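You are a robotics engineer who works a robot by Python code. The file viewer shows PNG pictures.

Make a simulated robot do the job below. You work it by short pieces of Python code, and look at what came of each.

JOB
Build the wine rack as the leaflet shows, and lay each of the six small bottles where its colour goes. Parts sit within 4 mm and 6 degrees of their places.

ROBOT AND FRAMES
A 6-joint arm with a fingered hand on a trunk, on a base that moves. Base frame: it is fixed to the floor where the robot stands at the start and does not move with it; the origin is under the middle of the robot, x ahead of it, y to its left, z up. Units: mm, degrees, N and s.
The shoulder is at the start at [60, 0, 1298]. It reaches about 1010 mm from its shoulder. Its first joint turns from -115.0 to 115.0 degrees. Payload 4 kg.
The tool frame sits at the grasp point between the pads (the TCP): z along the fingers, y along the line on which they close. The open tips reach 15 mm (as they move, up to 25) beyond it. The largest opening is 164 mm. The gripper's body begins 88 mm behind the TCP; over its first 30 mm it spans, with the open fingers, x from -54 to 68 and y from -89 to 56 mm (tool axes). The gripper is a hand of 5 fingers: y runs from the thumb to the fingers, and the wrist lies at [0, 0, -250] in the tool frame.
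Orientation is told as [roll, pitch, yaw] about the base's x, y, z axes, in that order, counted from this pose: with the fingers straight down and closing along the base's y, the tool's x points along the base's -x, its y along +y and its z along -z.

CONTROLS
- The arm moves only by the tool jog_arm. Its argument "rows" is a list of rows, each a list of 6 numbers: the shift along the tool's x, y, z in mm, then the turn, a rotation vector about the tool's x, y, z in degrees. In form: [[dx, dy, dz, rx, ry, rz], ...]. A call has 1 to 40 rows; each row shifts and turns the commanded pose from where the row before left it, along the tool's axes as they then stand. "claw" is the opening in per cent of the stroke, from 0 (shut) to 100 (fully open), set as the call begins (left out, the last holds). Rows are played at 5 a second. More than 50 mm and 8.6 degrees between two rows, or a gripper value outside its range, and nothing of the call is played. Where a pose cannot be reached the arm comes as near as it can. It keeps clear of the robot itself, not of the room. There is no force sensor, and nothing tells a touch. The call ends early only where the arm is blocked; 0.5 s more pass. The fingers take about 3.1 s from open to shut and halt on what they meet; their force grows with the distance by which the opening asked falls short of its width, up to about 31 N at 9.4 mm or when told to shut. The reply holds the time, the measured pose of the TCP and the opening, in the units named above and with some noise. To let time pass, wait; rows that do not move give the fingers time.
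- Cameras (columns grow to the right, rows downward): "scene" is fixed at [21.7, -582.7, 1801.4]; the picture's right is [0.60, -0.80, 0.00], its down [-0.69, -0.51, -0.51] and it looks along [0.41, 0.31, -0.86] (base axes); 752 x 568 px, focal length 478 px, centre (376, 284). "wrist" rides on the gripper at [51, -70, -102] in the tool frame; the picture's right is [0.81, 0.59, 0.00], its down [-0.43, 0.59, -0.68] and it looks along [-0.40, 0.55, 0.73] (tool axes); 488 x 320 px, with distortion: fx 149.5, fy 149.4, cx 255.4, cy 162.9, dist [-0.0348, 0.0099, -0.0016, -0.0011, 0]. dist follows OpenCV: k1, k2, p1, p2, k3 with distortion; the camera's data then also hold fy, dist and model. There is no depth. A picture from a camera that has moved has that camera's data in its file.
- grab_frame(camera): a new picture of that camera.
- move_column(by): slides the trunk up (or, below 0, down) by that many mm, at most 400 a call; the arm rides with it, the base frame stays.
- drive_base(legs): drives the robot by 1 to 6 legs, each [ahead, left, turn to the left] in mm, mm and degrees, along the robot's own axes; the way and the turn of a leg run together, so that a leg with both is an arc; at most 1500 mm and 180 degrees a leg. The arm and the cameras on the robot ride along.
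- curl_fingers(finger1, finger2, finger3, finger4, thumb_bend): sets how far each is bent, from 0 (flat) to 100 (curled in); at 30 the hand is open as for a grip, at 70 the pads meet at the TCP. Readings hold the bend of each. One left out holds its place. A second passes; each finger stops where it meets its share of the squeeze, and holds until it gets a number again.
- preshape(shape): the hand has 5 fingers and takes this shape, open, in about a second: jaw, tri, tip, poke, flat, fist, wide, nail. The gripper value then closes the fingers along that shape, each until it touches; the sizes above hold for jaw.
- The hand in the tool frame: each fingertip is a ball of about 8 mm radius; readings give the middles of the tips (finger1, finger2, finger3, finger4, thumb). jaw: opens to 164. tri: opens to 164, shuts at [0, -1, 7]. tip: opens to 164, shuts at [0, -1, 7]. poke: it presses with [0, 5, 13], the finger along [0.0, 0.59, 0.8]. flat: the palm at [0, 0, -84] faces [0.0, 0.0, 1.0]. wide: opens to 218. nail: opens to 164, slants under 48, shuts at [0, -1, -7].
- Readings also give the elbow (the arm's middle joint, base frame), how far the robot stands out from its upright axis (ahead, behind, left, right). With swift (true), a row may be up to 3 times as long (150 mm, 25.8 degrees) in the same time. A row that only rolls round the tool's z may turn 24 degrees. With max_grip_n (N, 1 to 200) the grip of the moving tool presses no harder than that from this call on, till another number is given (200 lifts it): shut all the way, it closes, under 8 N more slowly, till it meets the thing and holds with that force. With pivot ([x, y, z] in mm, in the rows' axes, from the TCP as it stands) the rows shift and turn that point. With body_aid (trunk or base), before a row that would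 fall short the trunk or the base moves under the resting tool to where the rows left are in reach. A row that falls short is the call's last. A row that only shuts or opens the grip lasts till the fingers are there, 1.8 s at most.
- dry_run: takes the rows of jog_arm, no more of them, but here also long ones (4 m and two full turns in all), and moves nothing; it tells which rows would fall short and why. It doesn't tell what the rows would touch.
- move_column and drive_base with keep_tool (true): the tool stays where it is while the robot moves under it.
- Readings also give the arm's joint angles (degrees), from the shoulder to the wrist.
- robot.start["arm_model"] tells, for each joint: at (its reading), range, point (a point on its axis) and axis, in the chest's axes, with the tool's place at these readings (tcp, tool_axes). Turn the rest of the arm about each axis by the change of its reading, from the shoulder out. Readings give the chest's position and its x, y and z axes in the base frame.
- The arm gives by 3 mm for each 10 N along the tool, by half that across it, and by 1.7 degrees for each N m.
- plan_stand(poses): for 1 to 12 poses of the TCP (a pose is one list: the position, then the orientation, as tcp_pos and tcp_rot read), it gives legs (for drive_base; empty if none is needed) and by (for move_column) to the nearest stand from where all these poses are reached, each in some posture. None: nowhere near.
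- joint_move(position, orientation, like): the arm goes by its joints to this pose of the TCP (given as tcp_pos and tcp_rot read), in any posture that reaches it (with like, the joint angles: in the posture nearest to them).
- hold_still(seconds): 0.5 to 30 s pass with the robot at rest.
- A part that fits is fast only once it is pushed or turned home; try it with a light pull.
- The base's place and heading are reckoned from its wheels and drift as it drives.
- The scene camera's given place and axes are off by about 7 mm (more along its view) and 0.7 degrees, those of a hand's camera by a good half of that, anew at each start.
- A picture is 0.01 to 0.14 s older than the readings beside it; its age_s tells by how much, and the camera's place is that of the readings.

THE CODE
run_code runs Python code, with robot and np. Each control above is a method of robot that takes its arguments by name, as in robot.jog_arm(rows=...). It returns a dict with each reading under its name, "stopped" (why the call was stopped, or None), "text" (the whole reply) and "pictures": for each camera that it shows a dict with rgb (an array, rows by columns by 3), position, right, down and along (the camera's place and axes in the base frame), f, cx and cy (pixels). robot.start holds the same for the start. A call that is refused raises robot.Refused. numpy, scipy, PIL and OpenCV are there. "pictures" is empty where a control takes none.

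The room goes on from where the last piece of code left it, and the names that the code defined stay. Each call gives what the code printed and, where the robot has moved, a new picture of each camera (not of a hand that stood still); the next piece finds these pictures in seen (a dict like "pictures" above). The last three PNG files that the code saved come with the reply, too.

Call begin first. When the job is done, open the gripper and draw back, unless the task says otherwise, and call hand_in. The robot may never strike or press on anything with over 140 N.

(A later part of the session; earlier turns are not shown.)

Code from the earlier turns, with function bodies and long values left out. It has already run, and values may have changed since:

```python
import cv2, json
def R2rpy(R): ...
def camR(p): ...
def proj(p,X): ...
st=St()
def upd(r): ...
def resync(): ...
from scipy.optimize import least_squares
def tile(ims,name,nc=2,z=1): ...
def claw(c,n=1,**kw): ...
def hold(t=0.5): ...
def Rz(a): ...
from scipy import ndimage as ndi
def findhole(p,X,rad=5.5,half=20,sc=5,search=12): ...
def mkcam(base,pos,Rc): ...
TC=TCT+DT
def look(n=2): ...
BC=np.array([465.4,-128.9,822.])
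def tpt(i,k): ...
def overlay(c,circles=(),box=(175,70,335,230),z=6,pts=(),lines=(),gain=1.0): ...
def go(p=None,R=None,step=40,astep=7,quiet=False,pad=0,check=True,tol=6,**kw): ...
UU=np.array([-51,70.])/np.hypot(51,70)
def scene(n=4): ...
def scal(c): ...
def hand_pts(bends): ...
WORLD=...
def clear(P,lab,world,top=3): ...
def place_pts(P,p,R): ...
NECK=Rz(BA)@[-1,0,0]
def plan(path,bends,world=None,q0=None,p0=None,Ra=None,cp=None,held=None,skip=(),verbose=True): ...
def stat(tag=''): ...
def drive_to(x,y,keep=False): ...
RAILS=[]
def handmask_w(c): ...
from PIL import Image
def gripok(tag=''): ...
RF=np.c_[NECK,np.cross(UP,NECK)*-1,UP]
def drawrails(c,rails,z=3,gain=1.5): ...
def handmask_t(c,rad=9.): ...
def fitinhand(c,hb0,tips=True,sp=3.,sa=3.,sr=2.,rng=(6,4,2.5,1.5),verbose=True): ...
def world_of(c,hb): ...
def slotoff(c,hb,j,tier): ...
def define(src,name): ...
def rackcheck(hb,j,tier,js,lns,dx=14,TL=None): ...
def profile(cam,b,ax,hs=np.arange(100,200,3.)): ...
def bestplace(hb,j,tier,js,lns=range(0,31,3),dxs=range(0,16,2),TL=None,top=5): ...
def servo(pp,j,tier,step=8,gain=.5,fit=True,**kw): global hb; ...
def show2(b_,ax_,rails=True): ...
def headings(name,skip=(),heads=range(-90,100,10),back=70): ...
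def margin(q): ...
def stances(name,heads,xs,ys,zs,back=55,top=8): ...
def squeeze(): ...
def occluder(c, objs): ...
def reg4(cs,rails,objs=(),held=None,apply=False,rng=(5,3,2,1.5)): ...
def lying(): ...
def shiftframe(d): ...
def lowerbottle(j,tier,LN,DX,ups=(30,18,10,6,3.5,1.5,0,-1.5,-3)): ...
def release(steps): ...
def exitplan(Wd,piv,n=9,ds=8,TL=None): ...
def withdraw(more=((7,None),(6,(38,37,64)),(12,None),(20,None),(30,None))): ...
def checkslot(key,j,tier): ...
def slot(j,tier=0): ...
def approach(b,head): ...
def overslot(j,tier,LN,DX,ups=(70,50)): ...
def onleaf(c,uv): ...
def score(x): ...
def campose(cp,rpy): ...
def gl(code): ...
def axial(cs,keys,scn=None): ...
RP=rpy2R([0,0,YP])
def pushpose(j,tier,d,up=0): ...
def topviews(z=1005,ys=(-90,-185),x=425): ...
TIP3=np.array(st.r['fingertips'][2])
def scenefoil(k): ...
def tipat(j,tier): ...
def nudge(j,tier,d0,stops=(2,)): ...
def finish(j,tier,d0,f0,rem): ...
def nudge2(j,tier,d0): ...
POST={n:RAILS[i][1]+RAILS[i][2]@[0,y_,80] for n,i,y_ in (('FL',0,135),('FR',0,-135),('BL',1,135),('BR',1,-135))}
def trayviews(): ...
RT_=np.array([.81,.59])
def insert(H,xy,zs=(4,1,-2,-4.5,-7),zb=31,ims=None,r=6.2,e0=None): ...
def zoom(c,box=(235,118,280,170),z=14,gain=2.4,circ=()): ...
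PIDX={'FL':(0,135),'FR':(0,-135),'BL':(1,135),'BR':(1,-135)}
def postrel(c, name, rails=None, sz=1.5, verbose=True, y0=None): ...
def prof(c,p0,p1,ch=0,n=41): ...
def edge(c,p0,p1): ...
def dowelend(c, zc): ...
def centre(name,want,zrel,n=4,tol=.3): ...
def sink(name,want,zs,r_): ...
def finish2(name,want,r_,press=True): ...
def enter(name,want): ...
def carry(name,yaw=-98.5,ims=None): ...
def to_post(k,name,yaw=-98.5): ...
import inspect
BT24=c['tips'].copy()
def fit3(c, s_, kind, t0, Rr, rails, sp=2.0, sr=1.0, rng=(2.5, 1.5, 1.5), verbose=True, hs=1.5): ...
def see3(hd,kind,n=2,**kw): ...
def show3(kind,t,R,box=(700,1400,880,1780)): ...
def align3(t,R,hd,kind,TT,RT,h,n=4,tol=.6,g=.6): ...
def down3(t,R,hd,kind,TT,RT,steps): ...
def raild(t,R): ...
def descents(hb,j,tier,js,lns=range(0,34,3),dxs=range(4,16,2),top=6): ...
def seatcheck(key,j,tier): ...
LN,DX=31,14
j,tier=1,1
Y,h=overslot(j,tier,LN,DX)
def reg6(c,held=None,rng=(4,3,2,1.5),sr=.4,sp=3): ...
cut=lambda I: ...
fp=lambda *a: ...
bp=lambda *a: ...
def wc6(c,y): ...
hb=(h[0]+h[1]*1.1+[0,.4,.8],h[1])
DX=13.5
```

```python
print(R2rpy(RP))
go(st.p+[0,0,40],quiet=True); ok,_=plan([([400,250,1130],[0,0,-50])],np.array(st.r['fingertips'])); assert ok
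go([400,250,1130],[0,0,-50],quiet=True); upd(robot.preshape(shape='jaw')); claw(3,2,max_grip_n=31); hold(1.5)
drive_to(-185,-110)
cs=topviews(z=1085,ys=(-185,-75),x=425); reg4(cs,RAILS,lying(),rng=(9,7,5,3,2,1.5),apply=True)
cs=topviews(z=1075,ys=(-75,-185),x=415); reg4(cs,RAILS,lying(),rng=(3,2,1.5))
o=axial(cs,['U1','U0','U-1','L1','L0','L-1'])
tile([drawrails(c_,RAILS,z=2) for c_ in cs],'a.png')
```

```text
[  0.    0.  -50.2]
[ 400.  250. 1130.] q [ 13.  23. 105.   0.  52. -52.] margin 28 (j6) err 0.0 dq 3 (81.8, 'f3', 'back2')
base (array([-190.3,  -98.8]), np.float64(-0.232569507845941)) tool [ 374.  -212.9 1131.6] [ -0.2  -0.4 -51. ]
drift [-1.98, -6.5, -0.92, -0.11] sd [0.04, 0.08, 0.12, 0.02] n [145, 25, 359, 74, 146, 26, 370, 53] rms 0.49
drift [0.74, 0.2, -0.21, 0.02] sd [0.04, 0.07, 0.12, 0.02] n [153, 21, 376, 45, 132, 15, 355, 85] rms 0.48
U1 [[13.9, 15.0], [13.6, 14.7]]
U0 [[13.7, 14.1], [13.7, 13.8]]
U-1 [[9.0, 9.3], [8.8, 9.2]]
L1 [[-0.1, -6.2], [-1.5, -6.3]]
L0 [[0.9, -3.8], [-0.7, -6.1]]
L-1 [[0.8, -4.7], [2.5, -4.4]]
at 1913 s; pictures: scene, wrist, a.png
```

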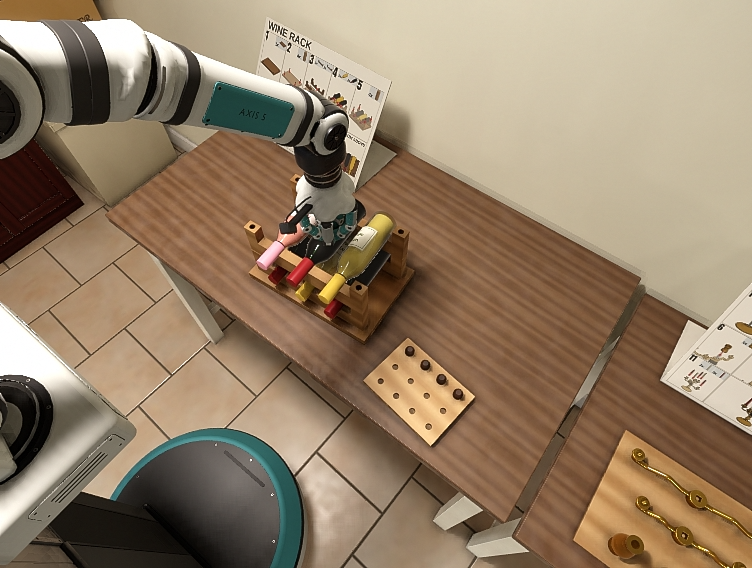

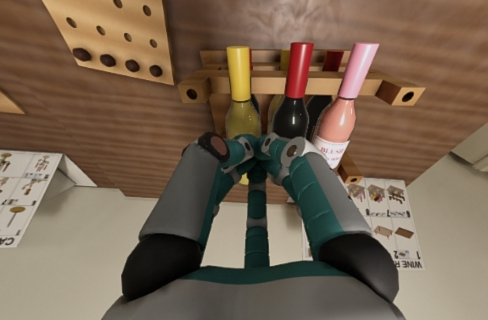

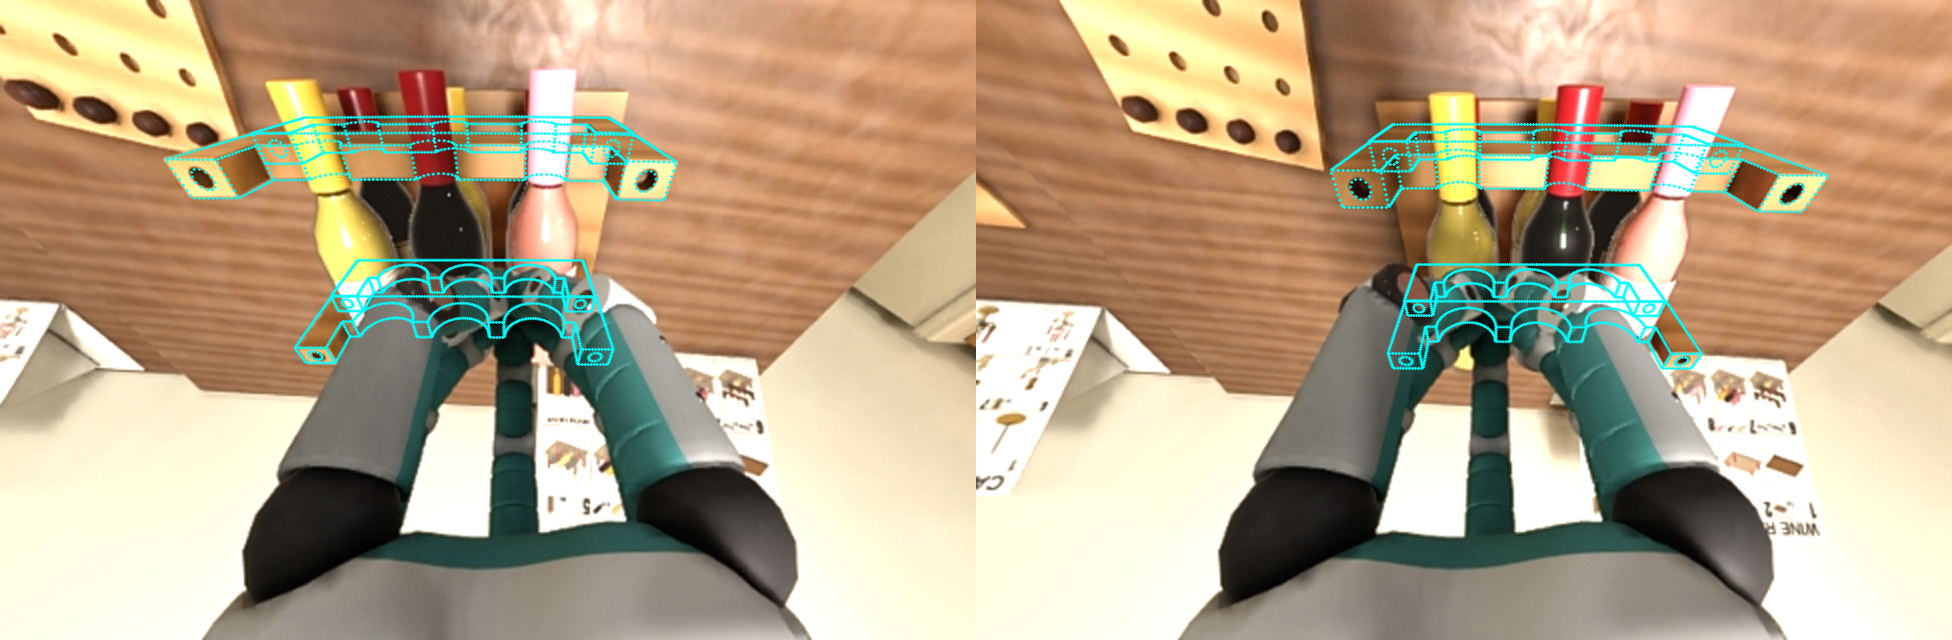

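```python
shiftframe([.5,0,0])
D0={1:13.7,0:13.3,-1:8.6}
for j_ in D0: WORLD['U%d'%j_]=('bottle',slot(j_,1)+NECK*D0[j_],NECK.copy())
claw(100,2); hold(2.5); c=look(1); TIP3=np.array(c['tips'][2]); print(TIP3)
ok,_=plan([pushpose(-1,1,24,130),pushpose(-1,1,24),pushpose(-1,1,11),pushpose(-1,1,26),pushpose(0,1,26),pushpose(0,1,16),pushpose(0,1,26),pushpose(1,1,26),pushpose(1,1,16)],c['tips']); assert ok
P_,lab_=hand_pts(c['tips'])
for j_ in D0: print(j_,clear(place_pts(P_,*pushpose(j_,1,0)),lab_,WORLD,4))
go(*pushpose(-1,1,24,130),quiet=True); nudge2(-1,1,D0[-1])
```

```text
[-53.1  73.1   5.9]
[ 233.9 -222.3 1083.7] q [ 18.  10. 132.   0.  38. -58.] margin 15 (j4) err 0.0 dq 5 (78.8, 'f4', 'front2')
[ 233.9 -222.3  953.7] q [ 18.  30. 131.   0.  19. -58.] margin 15 (j4) err 0.0 dq 4 (15.4, 'f3', 'U-1')
[ 246.8 -221.4  953.7] q [ 17.  31. 128.   0.  20. -57.] margin 18 (j4) err 0.0 dq 1 (2.4, 'f3', 'U-1')
[ 231.9 -222.4  953.7] q [ 18.  30. 131.   0.  19. -58.] margin 16 (j4) err 0.0 dq 1 (9.9, 'f3', 'U-1')
[ 226.8 -144.6  953.7] q [  6.  28. 135.   0.  17. -47.] margin 12 (j4) err 0.0 dq 3 (12.7, 'f3', 'U0')
[ 236.7 -143.9  953.7] q [  6.  29. 133.   0.  18. -46.] margin 13 (j4) err 0.0 dq 1 (2.7, 'f3', 'U0')
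[ 226.8 -144.6  953.7] q [  6.  28. 135.   0.  17. -47.] margin 12 (j4) err 0.0 dq 1 (7.7, 'f3', 'U0')
[221.6 -66.8 953.7] q [ -6.  28. 136.   0.  16. -34.] margin 11 (j4) err 0.0 dq 3 (12.3, 'f3', 'U1')
[231.6 -66.1 953.7] q [ -6.  29. 134.   0.  17. -34.] margin 12 (j4) err 0.0 dq 1 (2.3, 'f3', 'U1')
1 [(-21.5, 'f3', 'U1'), (24.9, 'f3', 'front2'), (50.3, 'f4', 'U0'), (56.5, 'f3', 'U0')]
0 [(-21.5, 'f3', 'U0'), (24.9, 'f3', 'front2'), (48.8, 'f2', 'U1'), (55.0, 'f4', 'U-1')]
-1 [(-21.5, 'f3', 'U-1'), (24.9, 'f3', 'front2'), (49.2, 'f2', 'U0'), (56.5, 'f3', 'U0')]
  tip face at [18.1  0.2  0.4] tip in tool [0. 0. 0.]
U-1 [[2.6, 11.8]]
  tip face at [ 2.  -1.6 -0.7] tip in tool [-0.3 -1.   0.7]
U-1 [[-2.3, 6.8]]
U-1 scene says now at 3.6
U-1 [[-2.3, 6.8]]
  tip face at [-2.6 -0.4  0.4] tip in tool [-0.1  0.1  0.1]
U-1 [[-4.7, 2.4]]
U-1 now -0.8
at 1928 s; pictures: scene, wrist
```

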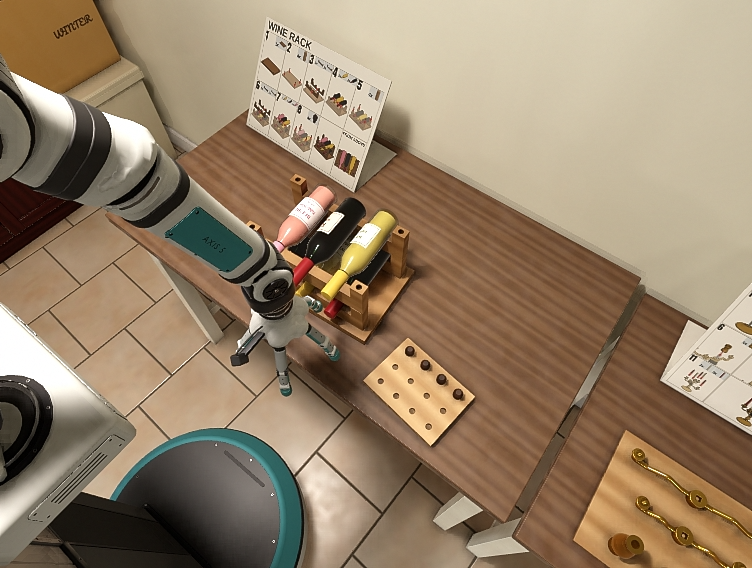

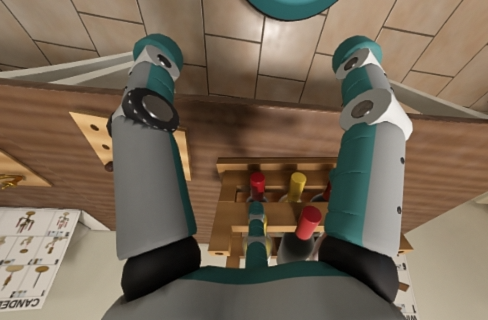

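```python
def nudge3(j,tier,d0,goal=-1.0):
    k='LU'[tier]+str(j); go(*pushpose(j,tier,max(26,d0+12)),step=20,quiet=True); go(*pushpose(j,tier,d0+5),step=6,quiet=True); d=tipat(j,tier); e=RF@(np.array([d0+5,0,0])-d)
    p,R=pushpose(j,tier,3); go(p+e*.7,R,step=1.5,quiet=True); d=tipat(j,tier)
    for i in range(3):
        if d[0]<goal+.9: break
        go(st.p-NECK*(d[0]-goal)*.75,step=1.2,quiet=True); d=tipat(j,tier)
    WORLD[k]=('bottle',slot(j,tier)+NECK*(d[0]+1.3),NECK.copy()); go(*pushpose(j,tier,26),step=6,quiet=True)
nudge3(0,1,D0[0]); nudge3(1,1,D0[1])
go(st.p+[0,0,135],quiet=True); claw(3,2); hold(2)
cs=topviews(z=1075,ys=(-75,-185),x=415); y_=reg4(cs,RAILS,lying(),rng=(3,2,1.5))
o=axial(cs,['U1','U0','U-1'])
tile([cv2.resize(c_['rgb'],None,fx=2,fy=2,interpolation=cv2.INTER_CUBIC) for c_ in cs],'a.png')
```

```text
tip face at [17.3  1.   0. ] tip in tool [0.3 0.2 0.8]
  tip face at [ 3.9 -1.  -1. ] tip in tool [-0.5 -0.3  0.7]
  tip face at [ 1.2  0.5 -0.7] tip in tool [0.3 0.1 0.2]
  tip face at [-0.1 -0.2 -1.8] tip in tool [ 0.6 -0.6  2. ]
  tip face at [19.1  1.5 -0.5] tip in tool [0.8 0.  1.6]
  tip face at [ 3.5 -0.7 -0.2] tip in tool [-0.6 -0.1 -0.2]
  tip face at [ 0.5 -1.1 -1. ] tip in tool [-0.5 -0.2  1. ]
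  tip face at [ 2.1 -0.7 -0.7] tip in tool [ 0.2 -1.3  0.8]
  tip face at [-2.8 -1.7  0.6] tip in tool [-0.5  0.3 -0.6]
drift [-0.86, -1.24, 0.13, -0.27] sd [0.05, 0.08, 0.12, 0.02] n [150, 16, 364, 43, 155, 8, 358, 71] rms 0.51
U1 [[-1.3, -0.1], [-0.8, 0.3]]
U0 [[2.9, 1.4], [3.3, 2.3]]
U-1 [[-2.7, -2.3], [-1.7, -0.9]]
at 1962 s; pictures: scene, wrist, a.png
```

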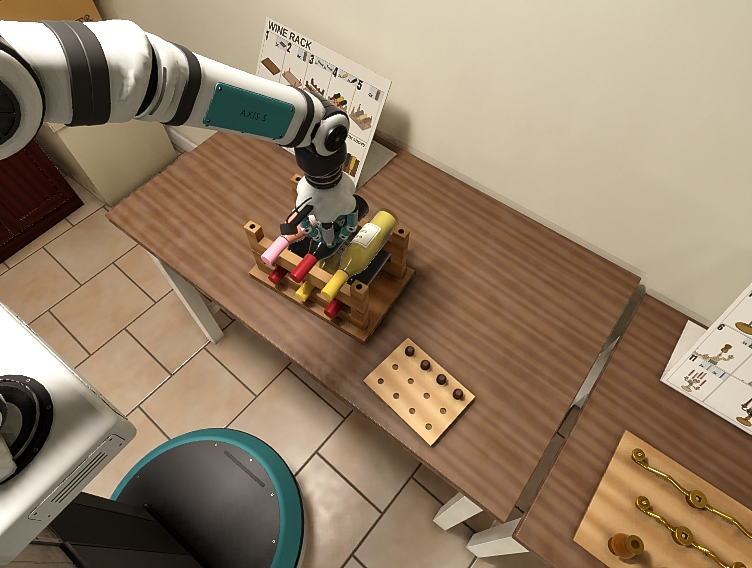

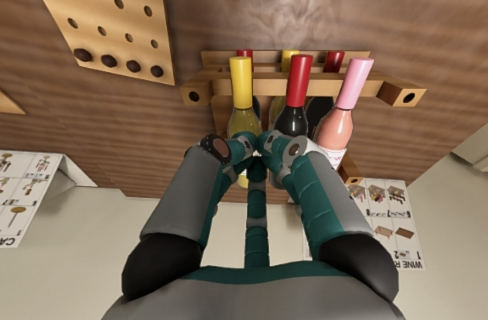

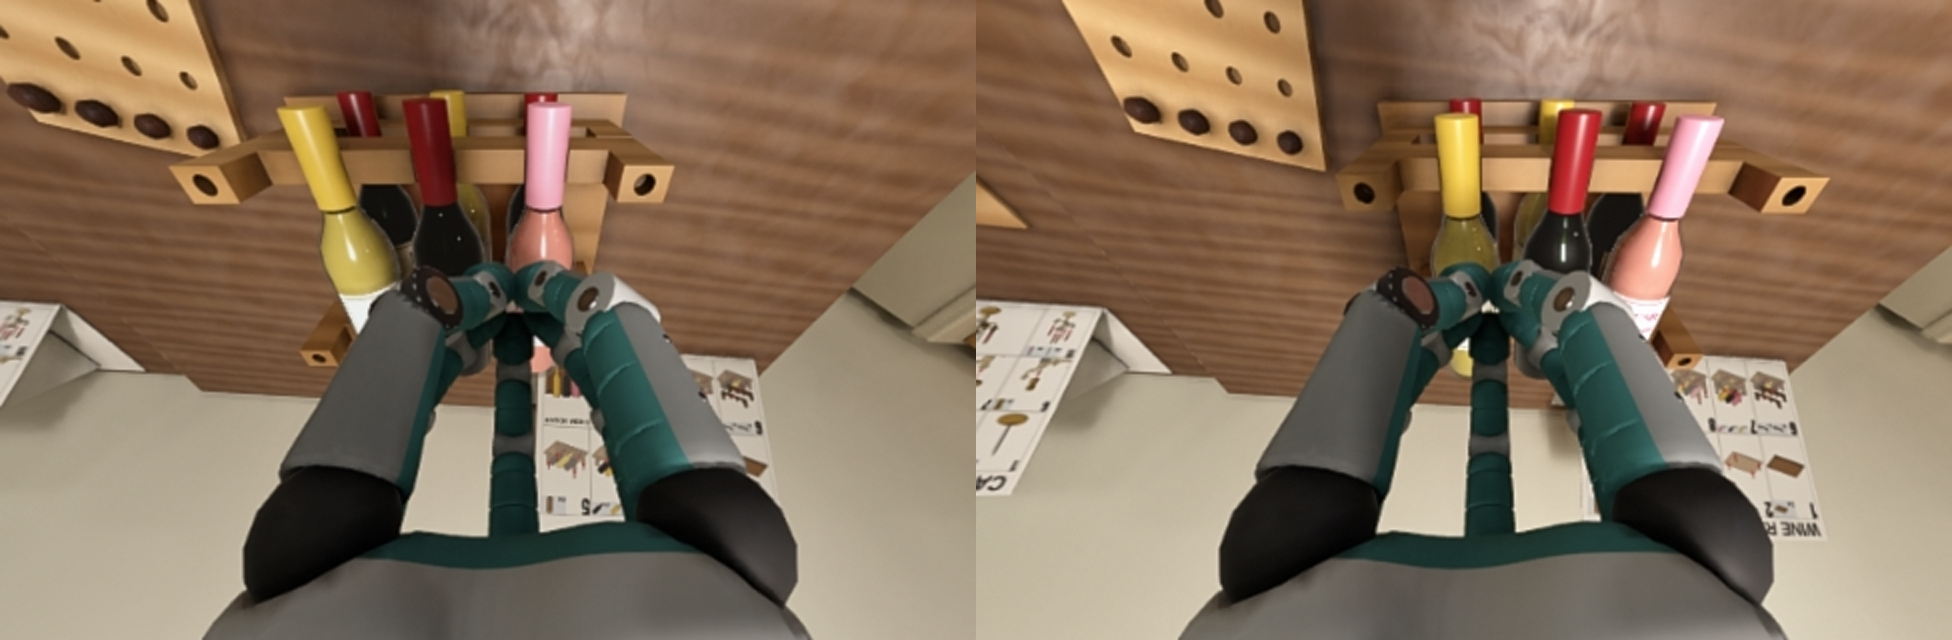

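```python
def regcam(c):
    y=reg4([c],RAILS,lying(),rng=(3,2,1.5)); piv=BC*[1,1,0]; E=Rz(y[3]); d=mkcam(c,E@(c['position']-piv)+piv+y[:3],E@camR(c)); d['tp']=E@(c['tp']-piv)+piv+y[:3]; d['tR']=E@c['tR']; return d
o=axial([regcam(c_) for c_ in cs],['U1','U0','U-1'])
d0=float(np.nanmean(o['U0'])); print(d0)
for k in o: WORLD[k]=('bottle',slot(int(k[1:]),1)+NECK*float(np.nanmean(o[k])),NECK.copy())
claw(100,2); hold(2.5); go(*pushpose(0,1,26,130),quiet=True); go(*pushpose(0,1,26),step=20,quiet=True)
go(*pushpose(0,1,8),step=6,quiet=True); d=tipat(0,1); e=RF@(np.array([8,0,0])-d); ca=look(2)
p,R=pushpose(0,1,-2.3); go(p+e*.6,R,step=1.3,quiet=True); d=tipat(0,1); cb=look(2)
go(*pushpose(0,1,26),step=6,quiet=True); go(st.p+[0,0,135],quiet=True); claw(3,2); hold(2)
WORLD['U0']=('bottle',slot(0,1)+NECK*.5,NECK.copy())
cs=topviews(z=1075,ys=(-75,-185),x=415); o=axial([regcam(c_) for c_ in cs],['U1','U0','U-1'])
```

```text
drift [-1.1, -1.6, 0.15, -0.31] sd [0.06, 0.1, 0.16, 0.03] n [145, 16, 364, 57] rms 0.48
drift [-0.39, -0.65, -0.38, -0.15] sd [0.07, 0.12, 0.18, 0.03] n [166, 8, 367, 71] rms 0.46
U1 [[-0.6, 0.5], [-0.5, 0.6]]
U0 [[4.0, 2.7], [3.8, 2.9]]
U-1 [[-1.1, -0.6], [-1.1, -0.1]]
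3.349810926923177
  tip face at [ 8.6 -0.2 -3.7] tip in tool [0.1 0.1 1.6]
  tip face at [-1.3  1.  -0.1] tip in tool [ 1.1 -1.   0.6]
drift [-1.84, -1.32, -0.04, -0.33] sd [0.06, 0.1, 0.16, 0.03] n [150, 16, 366, 53] rms 0.45
drift [-1.5, -0.19, -1.21, -0.28] sd [0.07, 0.13, 0.19, 0.03] n [175, 4, 367, 74] rms 0.50
U1 [[5.9, 0.6], [-0.7, 0.7]]
U0 [[1.4, 0.9], [2.5, 1.3]]
U-1 [[-1.1, -0.3], [-1.1, 0.3]]
at 1989 s; pictures: scene, wrist
```

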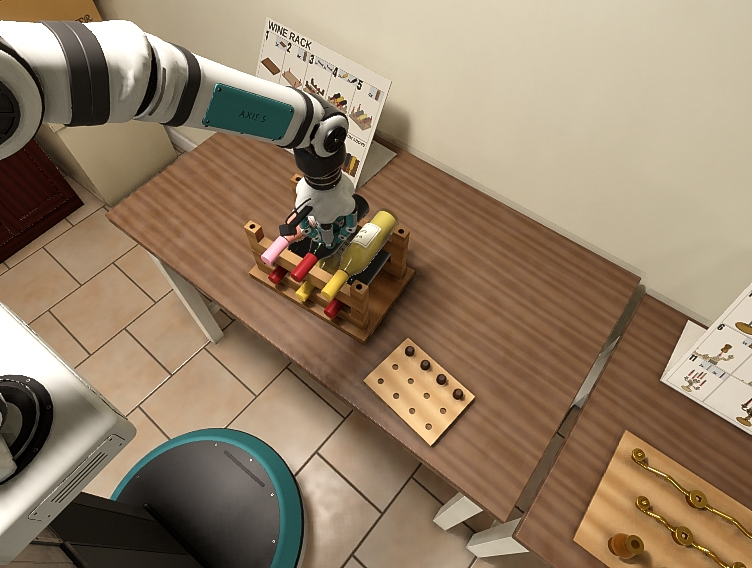

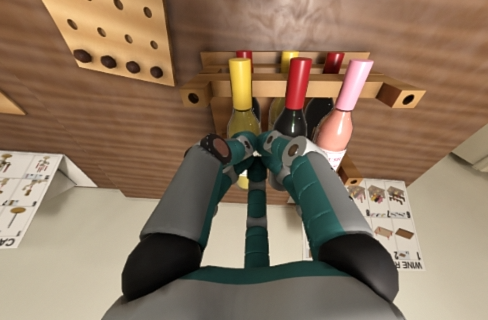

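```python
for k,v in (('U1',0),('U0',1.4),('U-1',-.5)): WORLD[k]=('bottle',slot(int(k[1:]),1)+NECK*v,NECK.copy())
reg4(cs,RAILS,lying(),rng=(3,2,1.5),apply=True)
print(PIDX,UU,RT_,TC,[tpt(2,k) for k in range(4)])
ims=[]; CC=[]
go([400,-330,1075],quiet=True)
for p,yaw in (([400,-440,900],-50),([410,-480,890],-98),([405,-440,885],-10)):
    ok,_=plan([(p,[0,0,yaw])],[68]*5); assert ok
    go(p,[0,0,yaw],quiet=True); c=look(3); CC.append(c); uv=proj(c,np.mean([tpt(2,k) for k in range(4)],0)+[0,0,12])[0].astype(int)
    ims.append(overlay(c,[(tpt(2,k),10.5) for k in range(4)],box=(uv[0]-85,max(uv[1]-50,0),uv[0]+85,max(uv[1]-50,0)+100),z=5,gain=2))
tile(ims,'a.png')
```

```text
drift [-1.76, -1.06, -0.24, -0.3] sd [0.05, 0.08, 0.12, 0.02] n [151, 16, 372, 41, 172, 4, 362, 76] rms 0.50
{'FL': (0, 135), 'FR': (0, -135), 'BL': (1, 135), 'BR': (1, -135)} [-0.6  0.8] [0.8 0.6] [ 50.4 -70.7 -99.6] [array([ 408.2, -395.2,  836.5]), array([ 401.5, -439.7,  836.5]), array([ 394.9, -484.2,  836.5]), array([ 388.2, -528.7,  836.5])]
[ 400. -440.  900.] q [ 32.  61.  76.   0.  42. -73.] margin 32 (j6) err 0.0 dq 3 (44.7, 'f2', 'pegs2')
[ 410. -480.  890.] q [ 34.  66.  67.   0.  46. -27.] margin 35 (j6) err 0.0 dq 5 (34.7, 'f1', 'pegs2')
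[ 405. -440.  885.] q [  32.   63.   75.    0.   42. -112.] margin 35 (j6) err 0.0 dq 6 (29.7, 'f1', 'pegs2')
at 1999 s; pictures: scene, wrist, a.png
```

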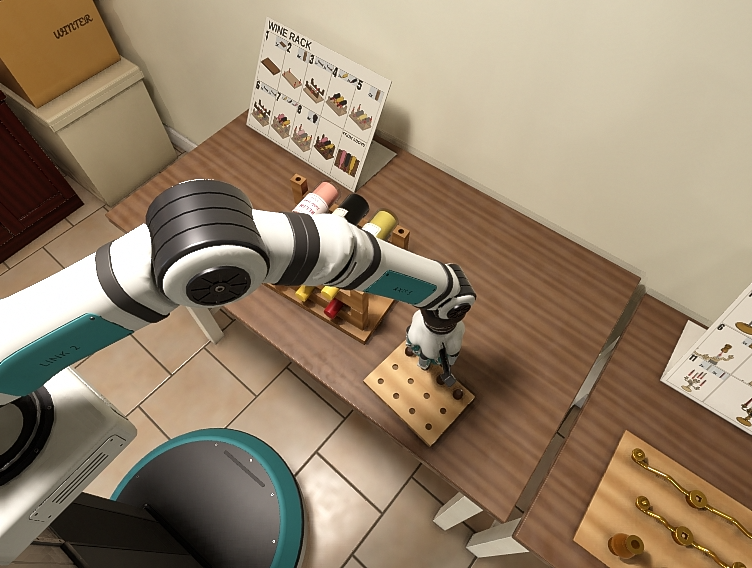

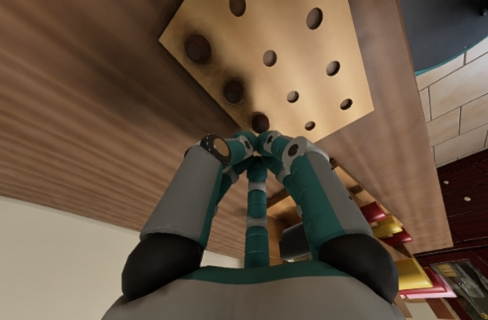

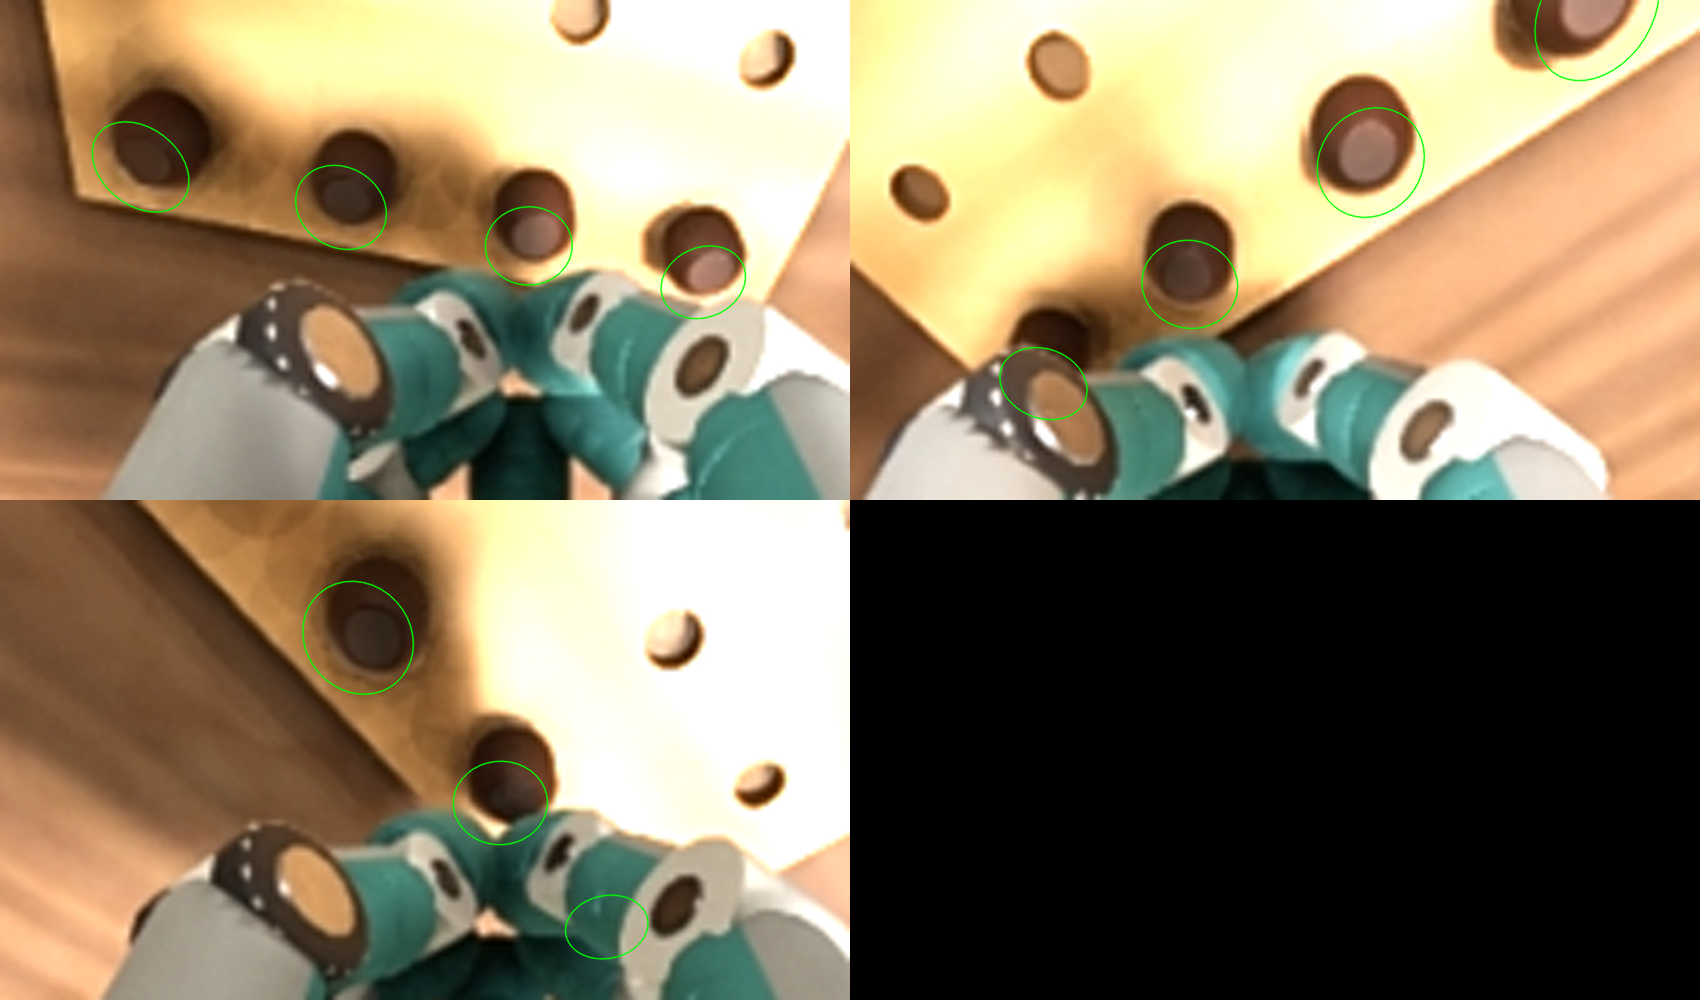

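```python
for p,yaw in (([470,-450,868],-50),([470,-400,868],-25),([440,-520,868],-95)):
    ok,_=plan([([st.p[0],st.p[1],885],st.R),([p[0],p[1],885],[0,0,yaw]),(p,[0,0,yaw])],[68]*5,verbose=False); print(ok)
    if not ok: continue
    go([st.p[0],st.p[1],885],quiet=True); go([p[0],p[1],885],[0,0,yaw],quiet=True); go(p,quiet=True); CC.append(look(3))
go([st.p[0],st.p[1],900],quiet=True)
def regtray(c):
    obs=[]
    for i in (0,1):
        for k in range(4):
            X=tpt(i,k)-[0,0,20]; uv=proj(c,X)[0]
            if not(12<uv[0]<476 and 12<uv[1]<308) or handmask_w(c)[int(uv[1]),int(uv[0])]: continue
            try: h=findhole(c,X,rad=6.2,search=5)
            except Exception: h=None
            if h and h['rms']<.45: obs.append((X,h['uv'],h['r']))
    if len(obs)<2: print('few'); return c
    W=np.array([o[0] for o in obs]); Q=np.array([o[1] for o in obs])
    so=least_squares(lambda y:np.r_[(proj(wc6(c,y),W)-Q).ravel()/.25,y[:3]/[3,3,1.5],y[3:]/[.1,.1,.3]],np.zeros(6),loss='soft_l1'); print(len(obs),np.round(so.x,2),'rms %.2f'%np.sqrt(np.mean(so.fun**2)),np.round(np.mean([o[2] for o in obs]),2)); return wc6(c,so.x)
CR_=[regtray(c) for c in CC]
tile([cv2.resize(np.clip(c['rgb']*1.6,0,255).astype(np.uint8)[:200,100:400],None,fx=3,fy=3,interpolation=cv2.INTER_CUBIC) for c in CC[3:]],'a.png')
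```

```text
True
True
True
7 [ 2.3 -1.4  2.  -0.  -0.  -0.3] rms 0.47 6.53
5 [ 1.5 -0.7  2.3 -0.   0.  -0.2] rms 0.50 6.51
6 [ 2.5 -1.8  2.3  0.  -0.  -0.2] rms 0.51 6.47
few
few
few
at 2011 s; pictures: scene, wrist, a.png
```

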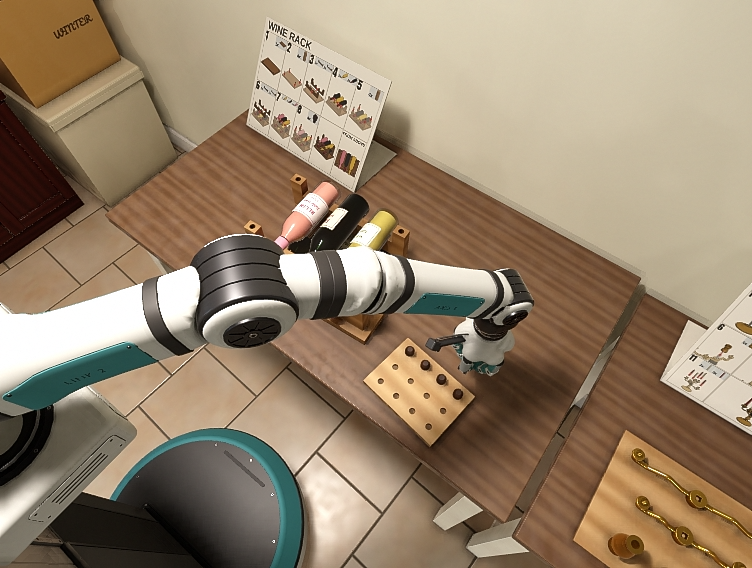

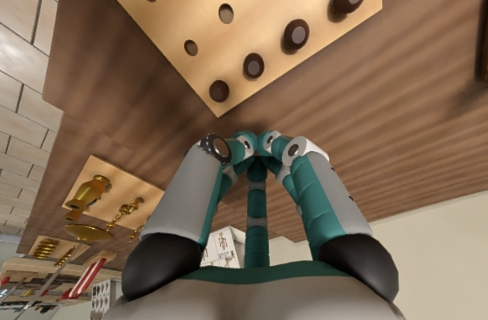

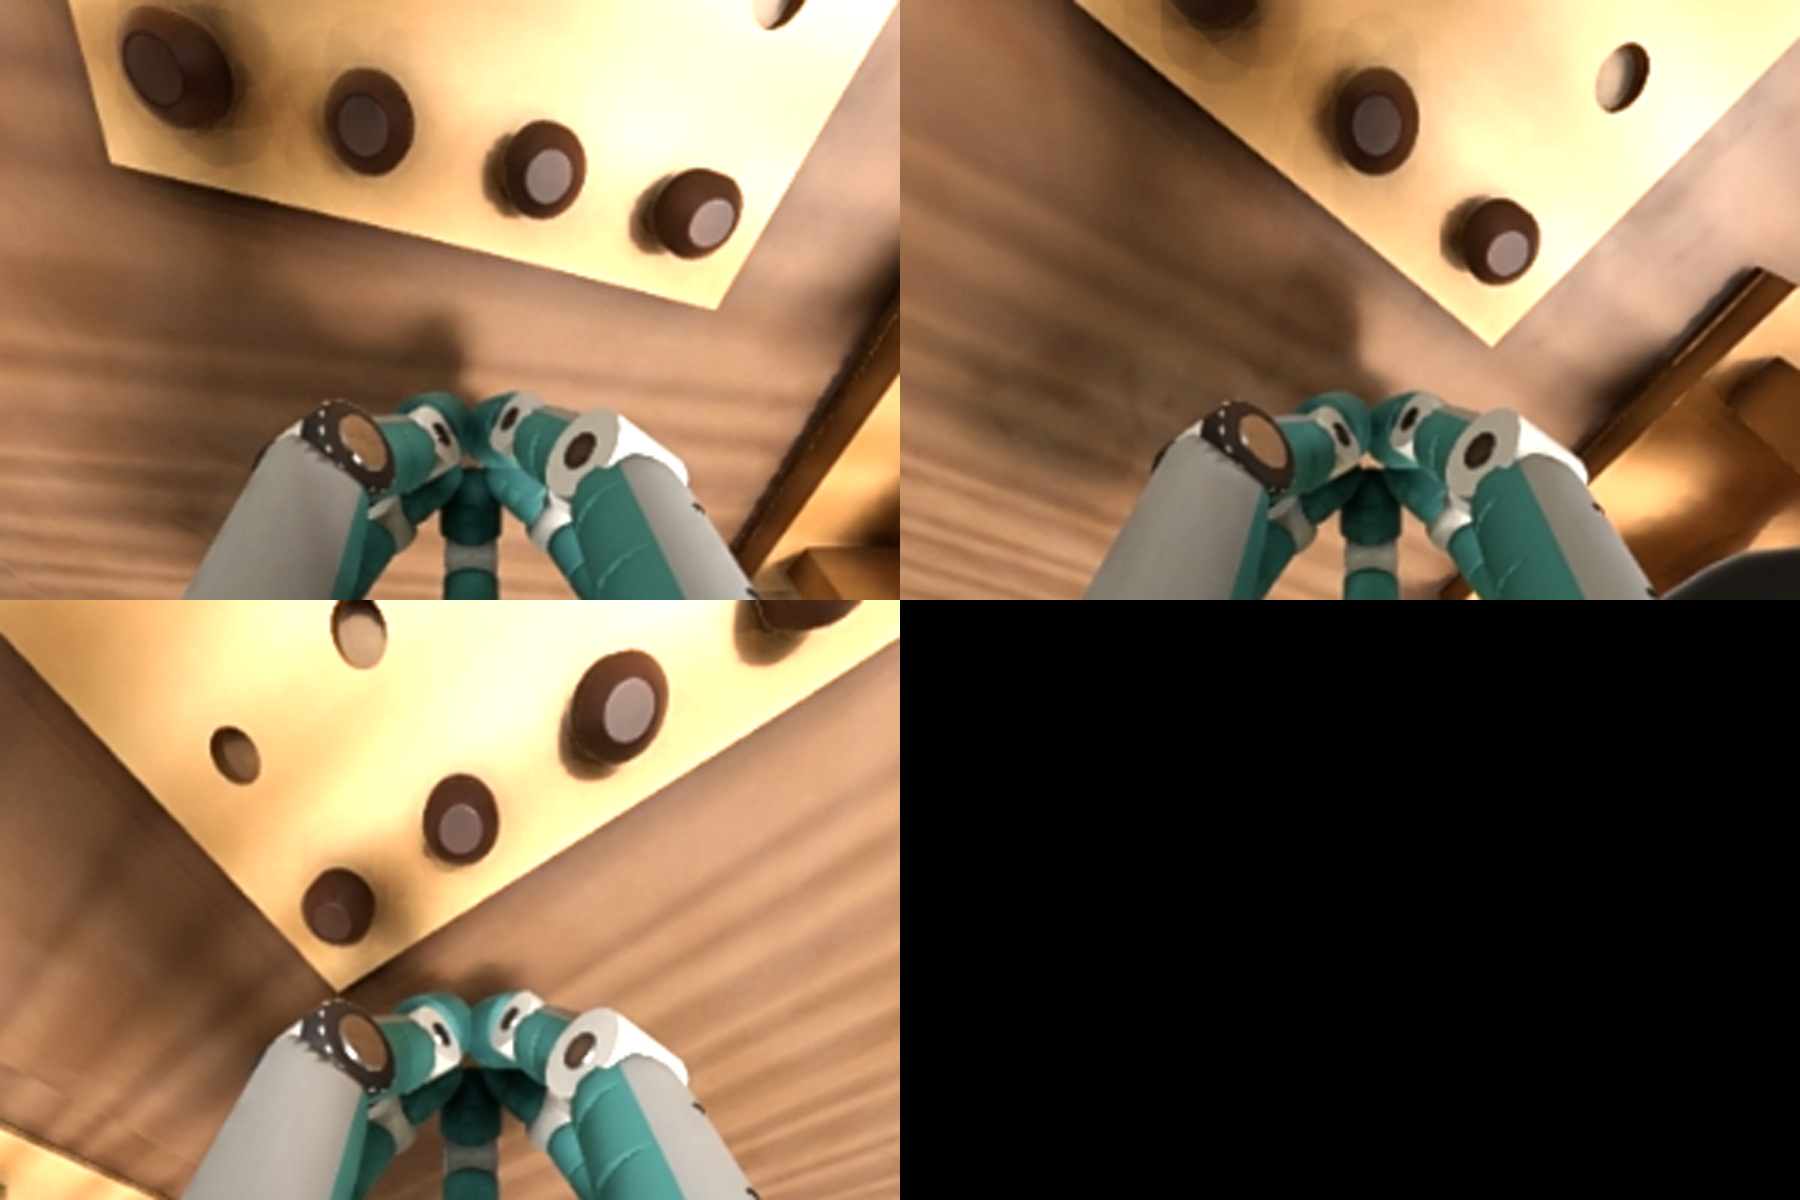

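```python
from scipy.spatial import ConvexHull
TH=np.linspace(0,2*np.pi,72,endpoint=False); CIR=np.c_[np.cos(TH),np.sin(TH),0*TH]
def rings(P,prof_,Rr=np.eye(3)): return np.concatenate([P+(r*CIR+[0,0,z])@Rr.T for r,z in prof_])
DIRS=np.c_[np.cos(TH[::2]),np.sin(TH[::2])]
def outline(c,X,rg=2.,hm=None,mind=.25):
    uv=proj(c,X); S=uv@DIRS.T; i=S.argmax(0); P0=uv[i]; ss=np.arange(-rg-.5,rg+.51,.25); P=P0[:,None]+DIRS[:,None]*ss[None,:,None]
    H_,W_=c['rgb'].shape[:2]; ok=(P[...,0].min(1)>1)&(P[...,0].max(1)<W_-2)&(P[...,1].min(1)>1)&(P[...,1].max(1)<H_-2); P=np.clip(P,0,[W_-1,H_-1])
    im=c['rgb'][...,:2].astype(np.float32).mean(2); pr=ndi.map_coordinates(im,[P[...,1],P[...,0]],order=1); g=pr[:,4:]-pr[:,:-4]; s2=ss[2:-2]; j=g.argmax(1); gm=g.max(1)
    wv=np.clip(g-.5*gm[:,None],0,None)*(np.abs(s2[None]-s2[j][:,None])<1.3); e=(wv*s2).sum(1)/(wv.sum(1)+1e-9); ok&=(gm>10)&(j>0)&(j<len(s2)-1)
    if hm is not None: ii=np.round(P).astype(int); ok&=~hm[ii[...,1],ii[...,0]].any(1)
    return ok,(P0*DIRS).sum(1)+e,np.clip(gm/35,0,1)
x=np.r_[10.,1.,11.,6.5,17.,np.zeros(8),np.zeros(9)]
def capm(x,k): return rings(tpt(2,k)-[0,0,20]+np.r_[x[5+2*k:7+2*k],0],[(x[0],x[1]),(x[0],x[2]),(x[3],x[4])])
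def camm(x,i): return CR_[i] if i<3 else wc6(CC[i],np.r_[[2.2,-1.3,2.2]+x[13+3*(i-3):16+3*(i-3)],0,0,-.2])
HM=[handmask_t(c) for c in CC]
for rg in (3,2,1.5,1.5):
    M=[(i,k,*outline(camm(x,i),capm(x,k),rg,HM[i])) for i in range(6) for k in range(4)]; M=[m for m in M if m[2].sum()>12]
    def f(x): return np.concatenate([(((proj(camm(x,i),capm(x,k))@DIRS.T).max(0)-s)*w)[ok]/.3 for i,k,ok,s,w in M]+[x[5:13]/.6,x[13:]/1.2,(x[:5]-[10,1,11,6.5,17])/4])
    so=least_squares(f,x,loss='soft_l1'); x=so.x
print(np.round(x,2),np.sqrt(np.mean(so.fun**2)),np.round(np.sqrt(np.diag(np.linalg.inv(so.jac.T@so.jac)))[:5],2)); XC=x.copy()
ims=[]
for i,k in ((0,3),(1,1),(2,3),(3,0),(3,3),(4,1),(5,1),(5,3)):
    c=camm(x,i); P=tpt(2,k)-[0,0,20]+np.r_[x[5+2*k:7+2*k],0]; uv=proj(c,P+[0,0,9])[0].astype(int); b0=np.maximum(uv-24,0)
    ims.append(overlay(c,[(P+[0,0,x[1]],x[0]),(P+[0,0,x[2]],x[0]),(P+[0,0,x[4]],x[3])],box=(b0[0],b0[1],b0[0]+48,b0[1]+48),z=9,gain=2.5))
Image.fromarray(np.concatenate([np.concatenate(ims[:4],1),np.concatenate(ims[4:],1)],0)).save('a.png')
```

```text
[10.3  4.6 14.7  6.5 17.   0.1  0.3  0.1  0.1  0.2 -0.1  0.1 -0.1 -0.  -1.4  0.6  0.2 -1.4 -0.9 -0.8 -0.  -0.9] 0.5558274610964788 [0.  0.3 0.2 4.  4. ]
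at 2011 s; pictures: a.png
```

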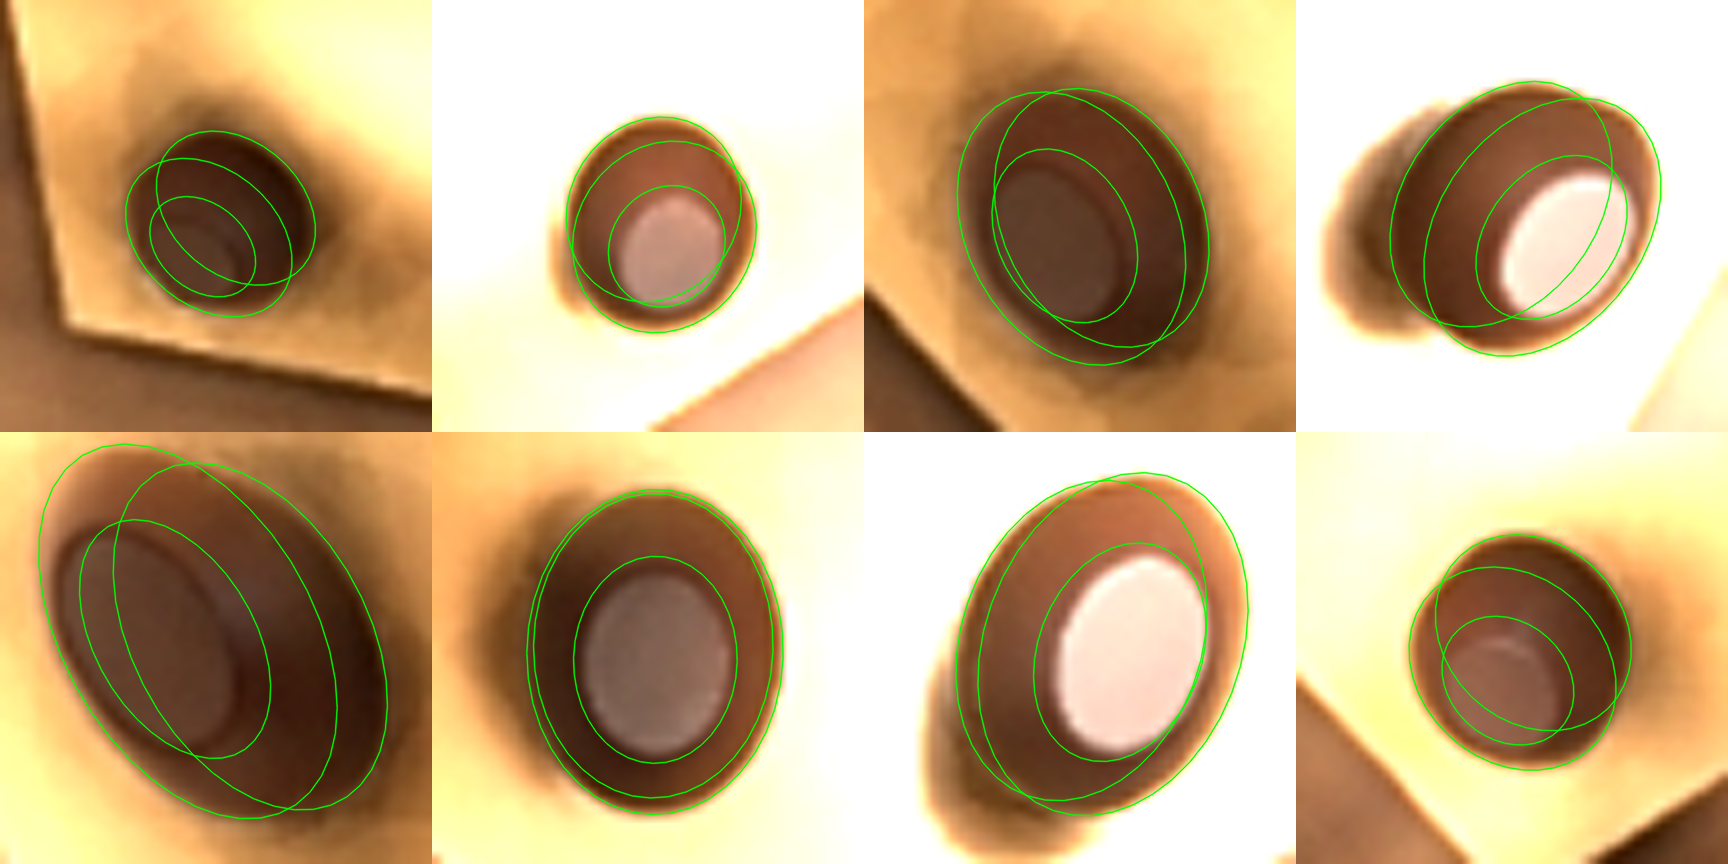

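```python
for nm,(i,yp) in (('FL2',(2,135)),('FR2',(2,-135)),('BL2',(3,135)),('BR2',(3,-135))):
    PIDX[nm]=(i,yp); POST[nm]=RAILS[i][1]+RAILS[i][2]@[0,yp,80]
print({k:np.round(v,1).tolist() for k,v in POST.items()})
CAPP=[(10.2,4.5),(10.2,14.3),(5.8,19.7)]
TRS=np.array([-2.1,1.6,-2.0])
def cappos(k): return tpt(2,k)-[0,0,20]+TRS
def seecap(c,P,rg=(3,2,1.5)):
    hm=handmask_t(c); y=np.zeros(3)
    for r_ in rg:
        ok,s,w=outline(c,rings(P+y,CAPP),r_,hm)
        so=least_squares(lambda y:np.r_[(((proj(c,rings(P+y,CAPP))@DIRS.T).max(0)-s)*w)[ok]/.3,y/[3,3,.7]],y,loss='soft_l1'); y=so.x
    print('cap n',ok.sum(),'moved',np.round(y,2),'in tool',np.round(c['tR'].T@(P+y-c['tp']),1),'rms %.2f'%np.sqrt(np.mean(so.fun**2))); return P+y
def capview(c,P,Rr=np.eye(3),box=(228,105,288,175),z=8,gain=2.5,stem=False):
    return overlay(c,[(P+Rr@[0,0,z_],r_,(0,255,0),Rr) for r_,z_ in CAPP+([(6,-9)] if stem else [])],box=box,z=z,gain=gain)
upd(robot.preshape(shape='tip')); claw(24,2,max_grip_n=12); hold(1.5)
k=0; P=cappos(k); yaw=-98.5
ok,_=plan([(P+[0,0,80],[0,0,yaw]),(P+[0,0,18],[0,0,yaw])],BT24,skip=('pegs2',)); 
go(P+[0,0,80],[0,0,yaw],quiet=True); go(P+[0,0,45],step=12,quiet=True); c=look(3); cr=regtray(c); P1=seecap(c,P); ims=[capview(c,P1)]
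e=st.p-c['tp']; go(P1+[0,0,28]+e,step=6,quiet=True); c=look(3); cr=regtray(c); P2=seecap(c,P1); ims.append(capview(c,P2)); print(c['tips'],st.p-c['tp'])
tile(ims,'a.png')
```

```text
{'FL': [377.8, 1.7, 903.3], 'FR': [395.9, -267.7, 903.9], 'BL': [535.7, 11.0, 904.2], 'BR': [554.6, -258.3, 904.0], 'FL2': [378.9, 2.7, 983.8], 'FR2': [396.1, -266.7, 983.8], 'BL2': [536.9, 12.2, 984.6], 'BR2': [555.5, -257.2, 984.1]}
[ 406.1 -393.6  894.5] q [ 28.  59.  81.   0.  39. -20.] margin 29 (j6) err 0.0 dq 7 (-9.7, 'f1', 'front2')
[ 406.1 -393.6  832.5] q [ 28.  67.  77.   0.  36. -20.] margin 43 (j6) err 0.0 dq 3 (-10.9, 'f1', 'front1')
OFF t 2018.6 pos [ 408.8 -399.9  872.3] rot [ -0.6   5.7 -97.6] err [ 2.8 -6.3 12.8] [ 5.7 -0.2  0.9] grip 39.5 q [29.9, 64.4, 0.0, 75.1, 7.0, 43.3, -27.9] 
time_s: 2018.6
tcp_pos: [407.2, -404.0, 874.1]
tcp_rot: [-0.6, 5.7, -97.9]
grip_width: 39.5
shape: tip
bend: [0.0, 60.0, 60.0, 0.0, 61.0]
fingertips: [[118.0, -39.8, -17.1], [16.3, 22.3, 6.8], [-16.1, 22.9, 5.9], [-110.9, -35.1, -8.9], [-0.7, -27.5, 7.4]]
joint angles: [29.9, 64.4, 0.0, 75.1, 7.0, 43.3, -27.9]
elbow: [155.6, -276.6, 1405.6]
joints allow a turn about the tool's z of: [190.0, -150.0]
trunk travel left (down, up): [-817.0, 173.0]
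robot x, y, heading: [-193.6, -103.3, -0.9]
stands out: [670.0, 340.0, 321.0, 412.0]
chest position: [-191.7, -110.0, 1288.5]
chest axes: [[0.9999, -0.0121, -0.0008], [0.0121, 0.9999, 0.003], [0.0008, -0.003, 1.0]]
Traceback (most recent call last):
  File "code256", line 18, in <module>
    go(P+[0,0,80],[0,0,yaw],quiet=True); go(P+[0,0,45],step=12,quiet=True); c=look(3); cr=regtray(c); P1=seecap(c,P); ims=[capview(c,P1)]
                                         ~~^^^^^^^^^^^^^^^^^^^^^^^^^^^^^^^
  File "code29", line 18, in go
    stat('OFF'); print(r['text']); raise RuntimeError('pose is off')
                                   ^^^^^^^^^^^^^^^^^^^^^^^^^^^^^^^^^
RuntimeError: pose is off
at 2019 s; pictures: scene, wrist
```

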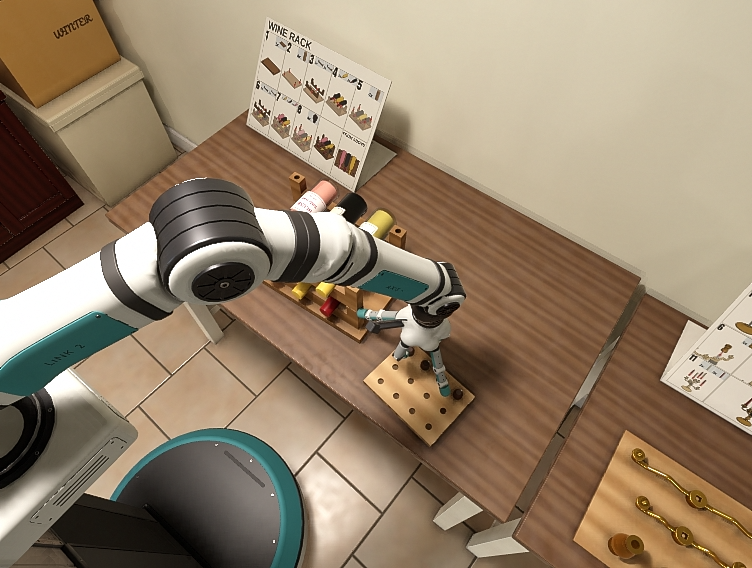

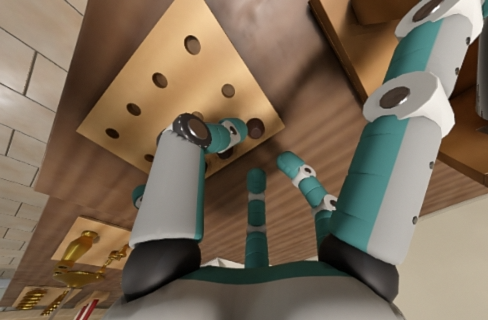

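```python
go([409,-425,876],step=10,quiet=True,check=False,tol=20); hold(.5); stat(); resync()
go([420,-470,900],[0,0,-98.5],quiet=True); go([420,-470,1075],quiet=True)
upd(robot.preshape(shape='jaw')); claw(3,2); hold(2)
cs=topviews(z=1085,ys=(-185,-75),x=425)
s_=scal(scene(4)); st.s=s_
tile([drawrails(cs[0],RAILS,z=2),drawrails(cs[1],RAILS,z=2)],'a.png')
Image.fromarray(drawrails(s_,RAILS,z=5)[800:1800,1150:2200]).save('b.png')
```

```text
t 2021.0 pos [ 408.8 -424.6  874.5] rot [ -0.2   0.  -98.5] err [-0.2  0.4 -1.5] [ 0.   0.2 -0. ] grip 39.5 q [30.3, 64.1, 0.0, 74.9, 0.0, 41.1, -22.2]
at 2035 s; pictures: scene, wrist, a.png, b.png
```

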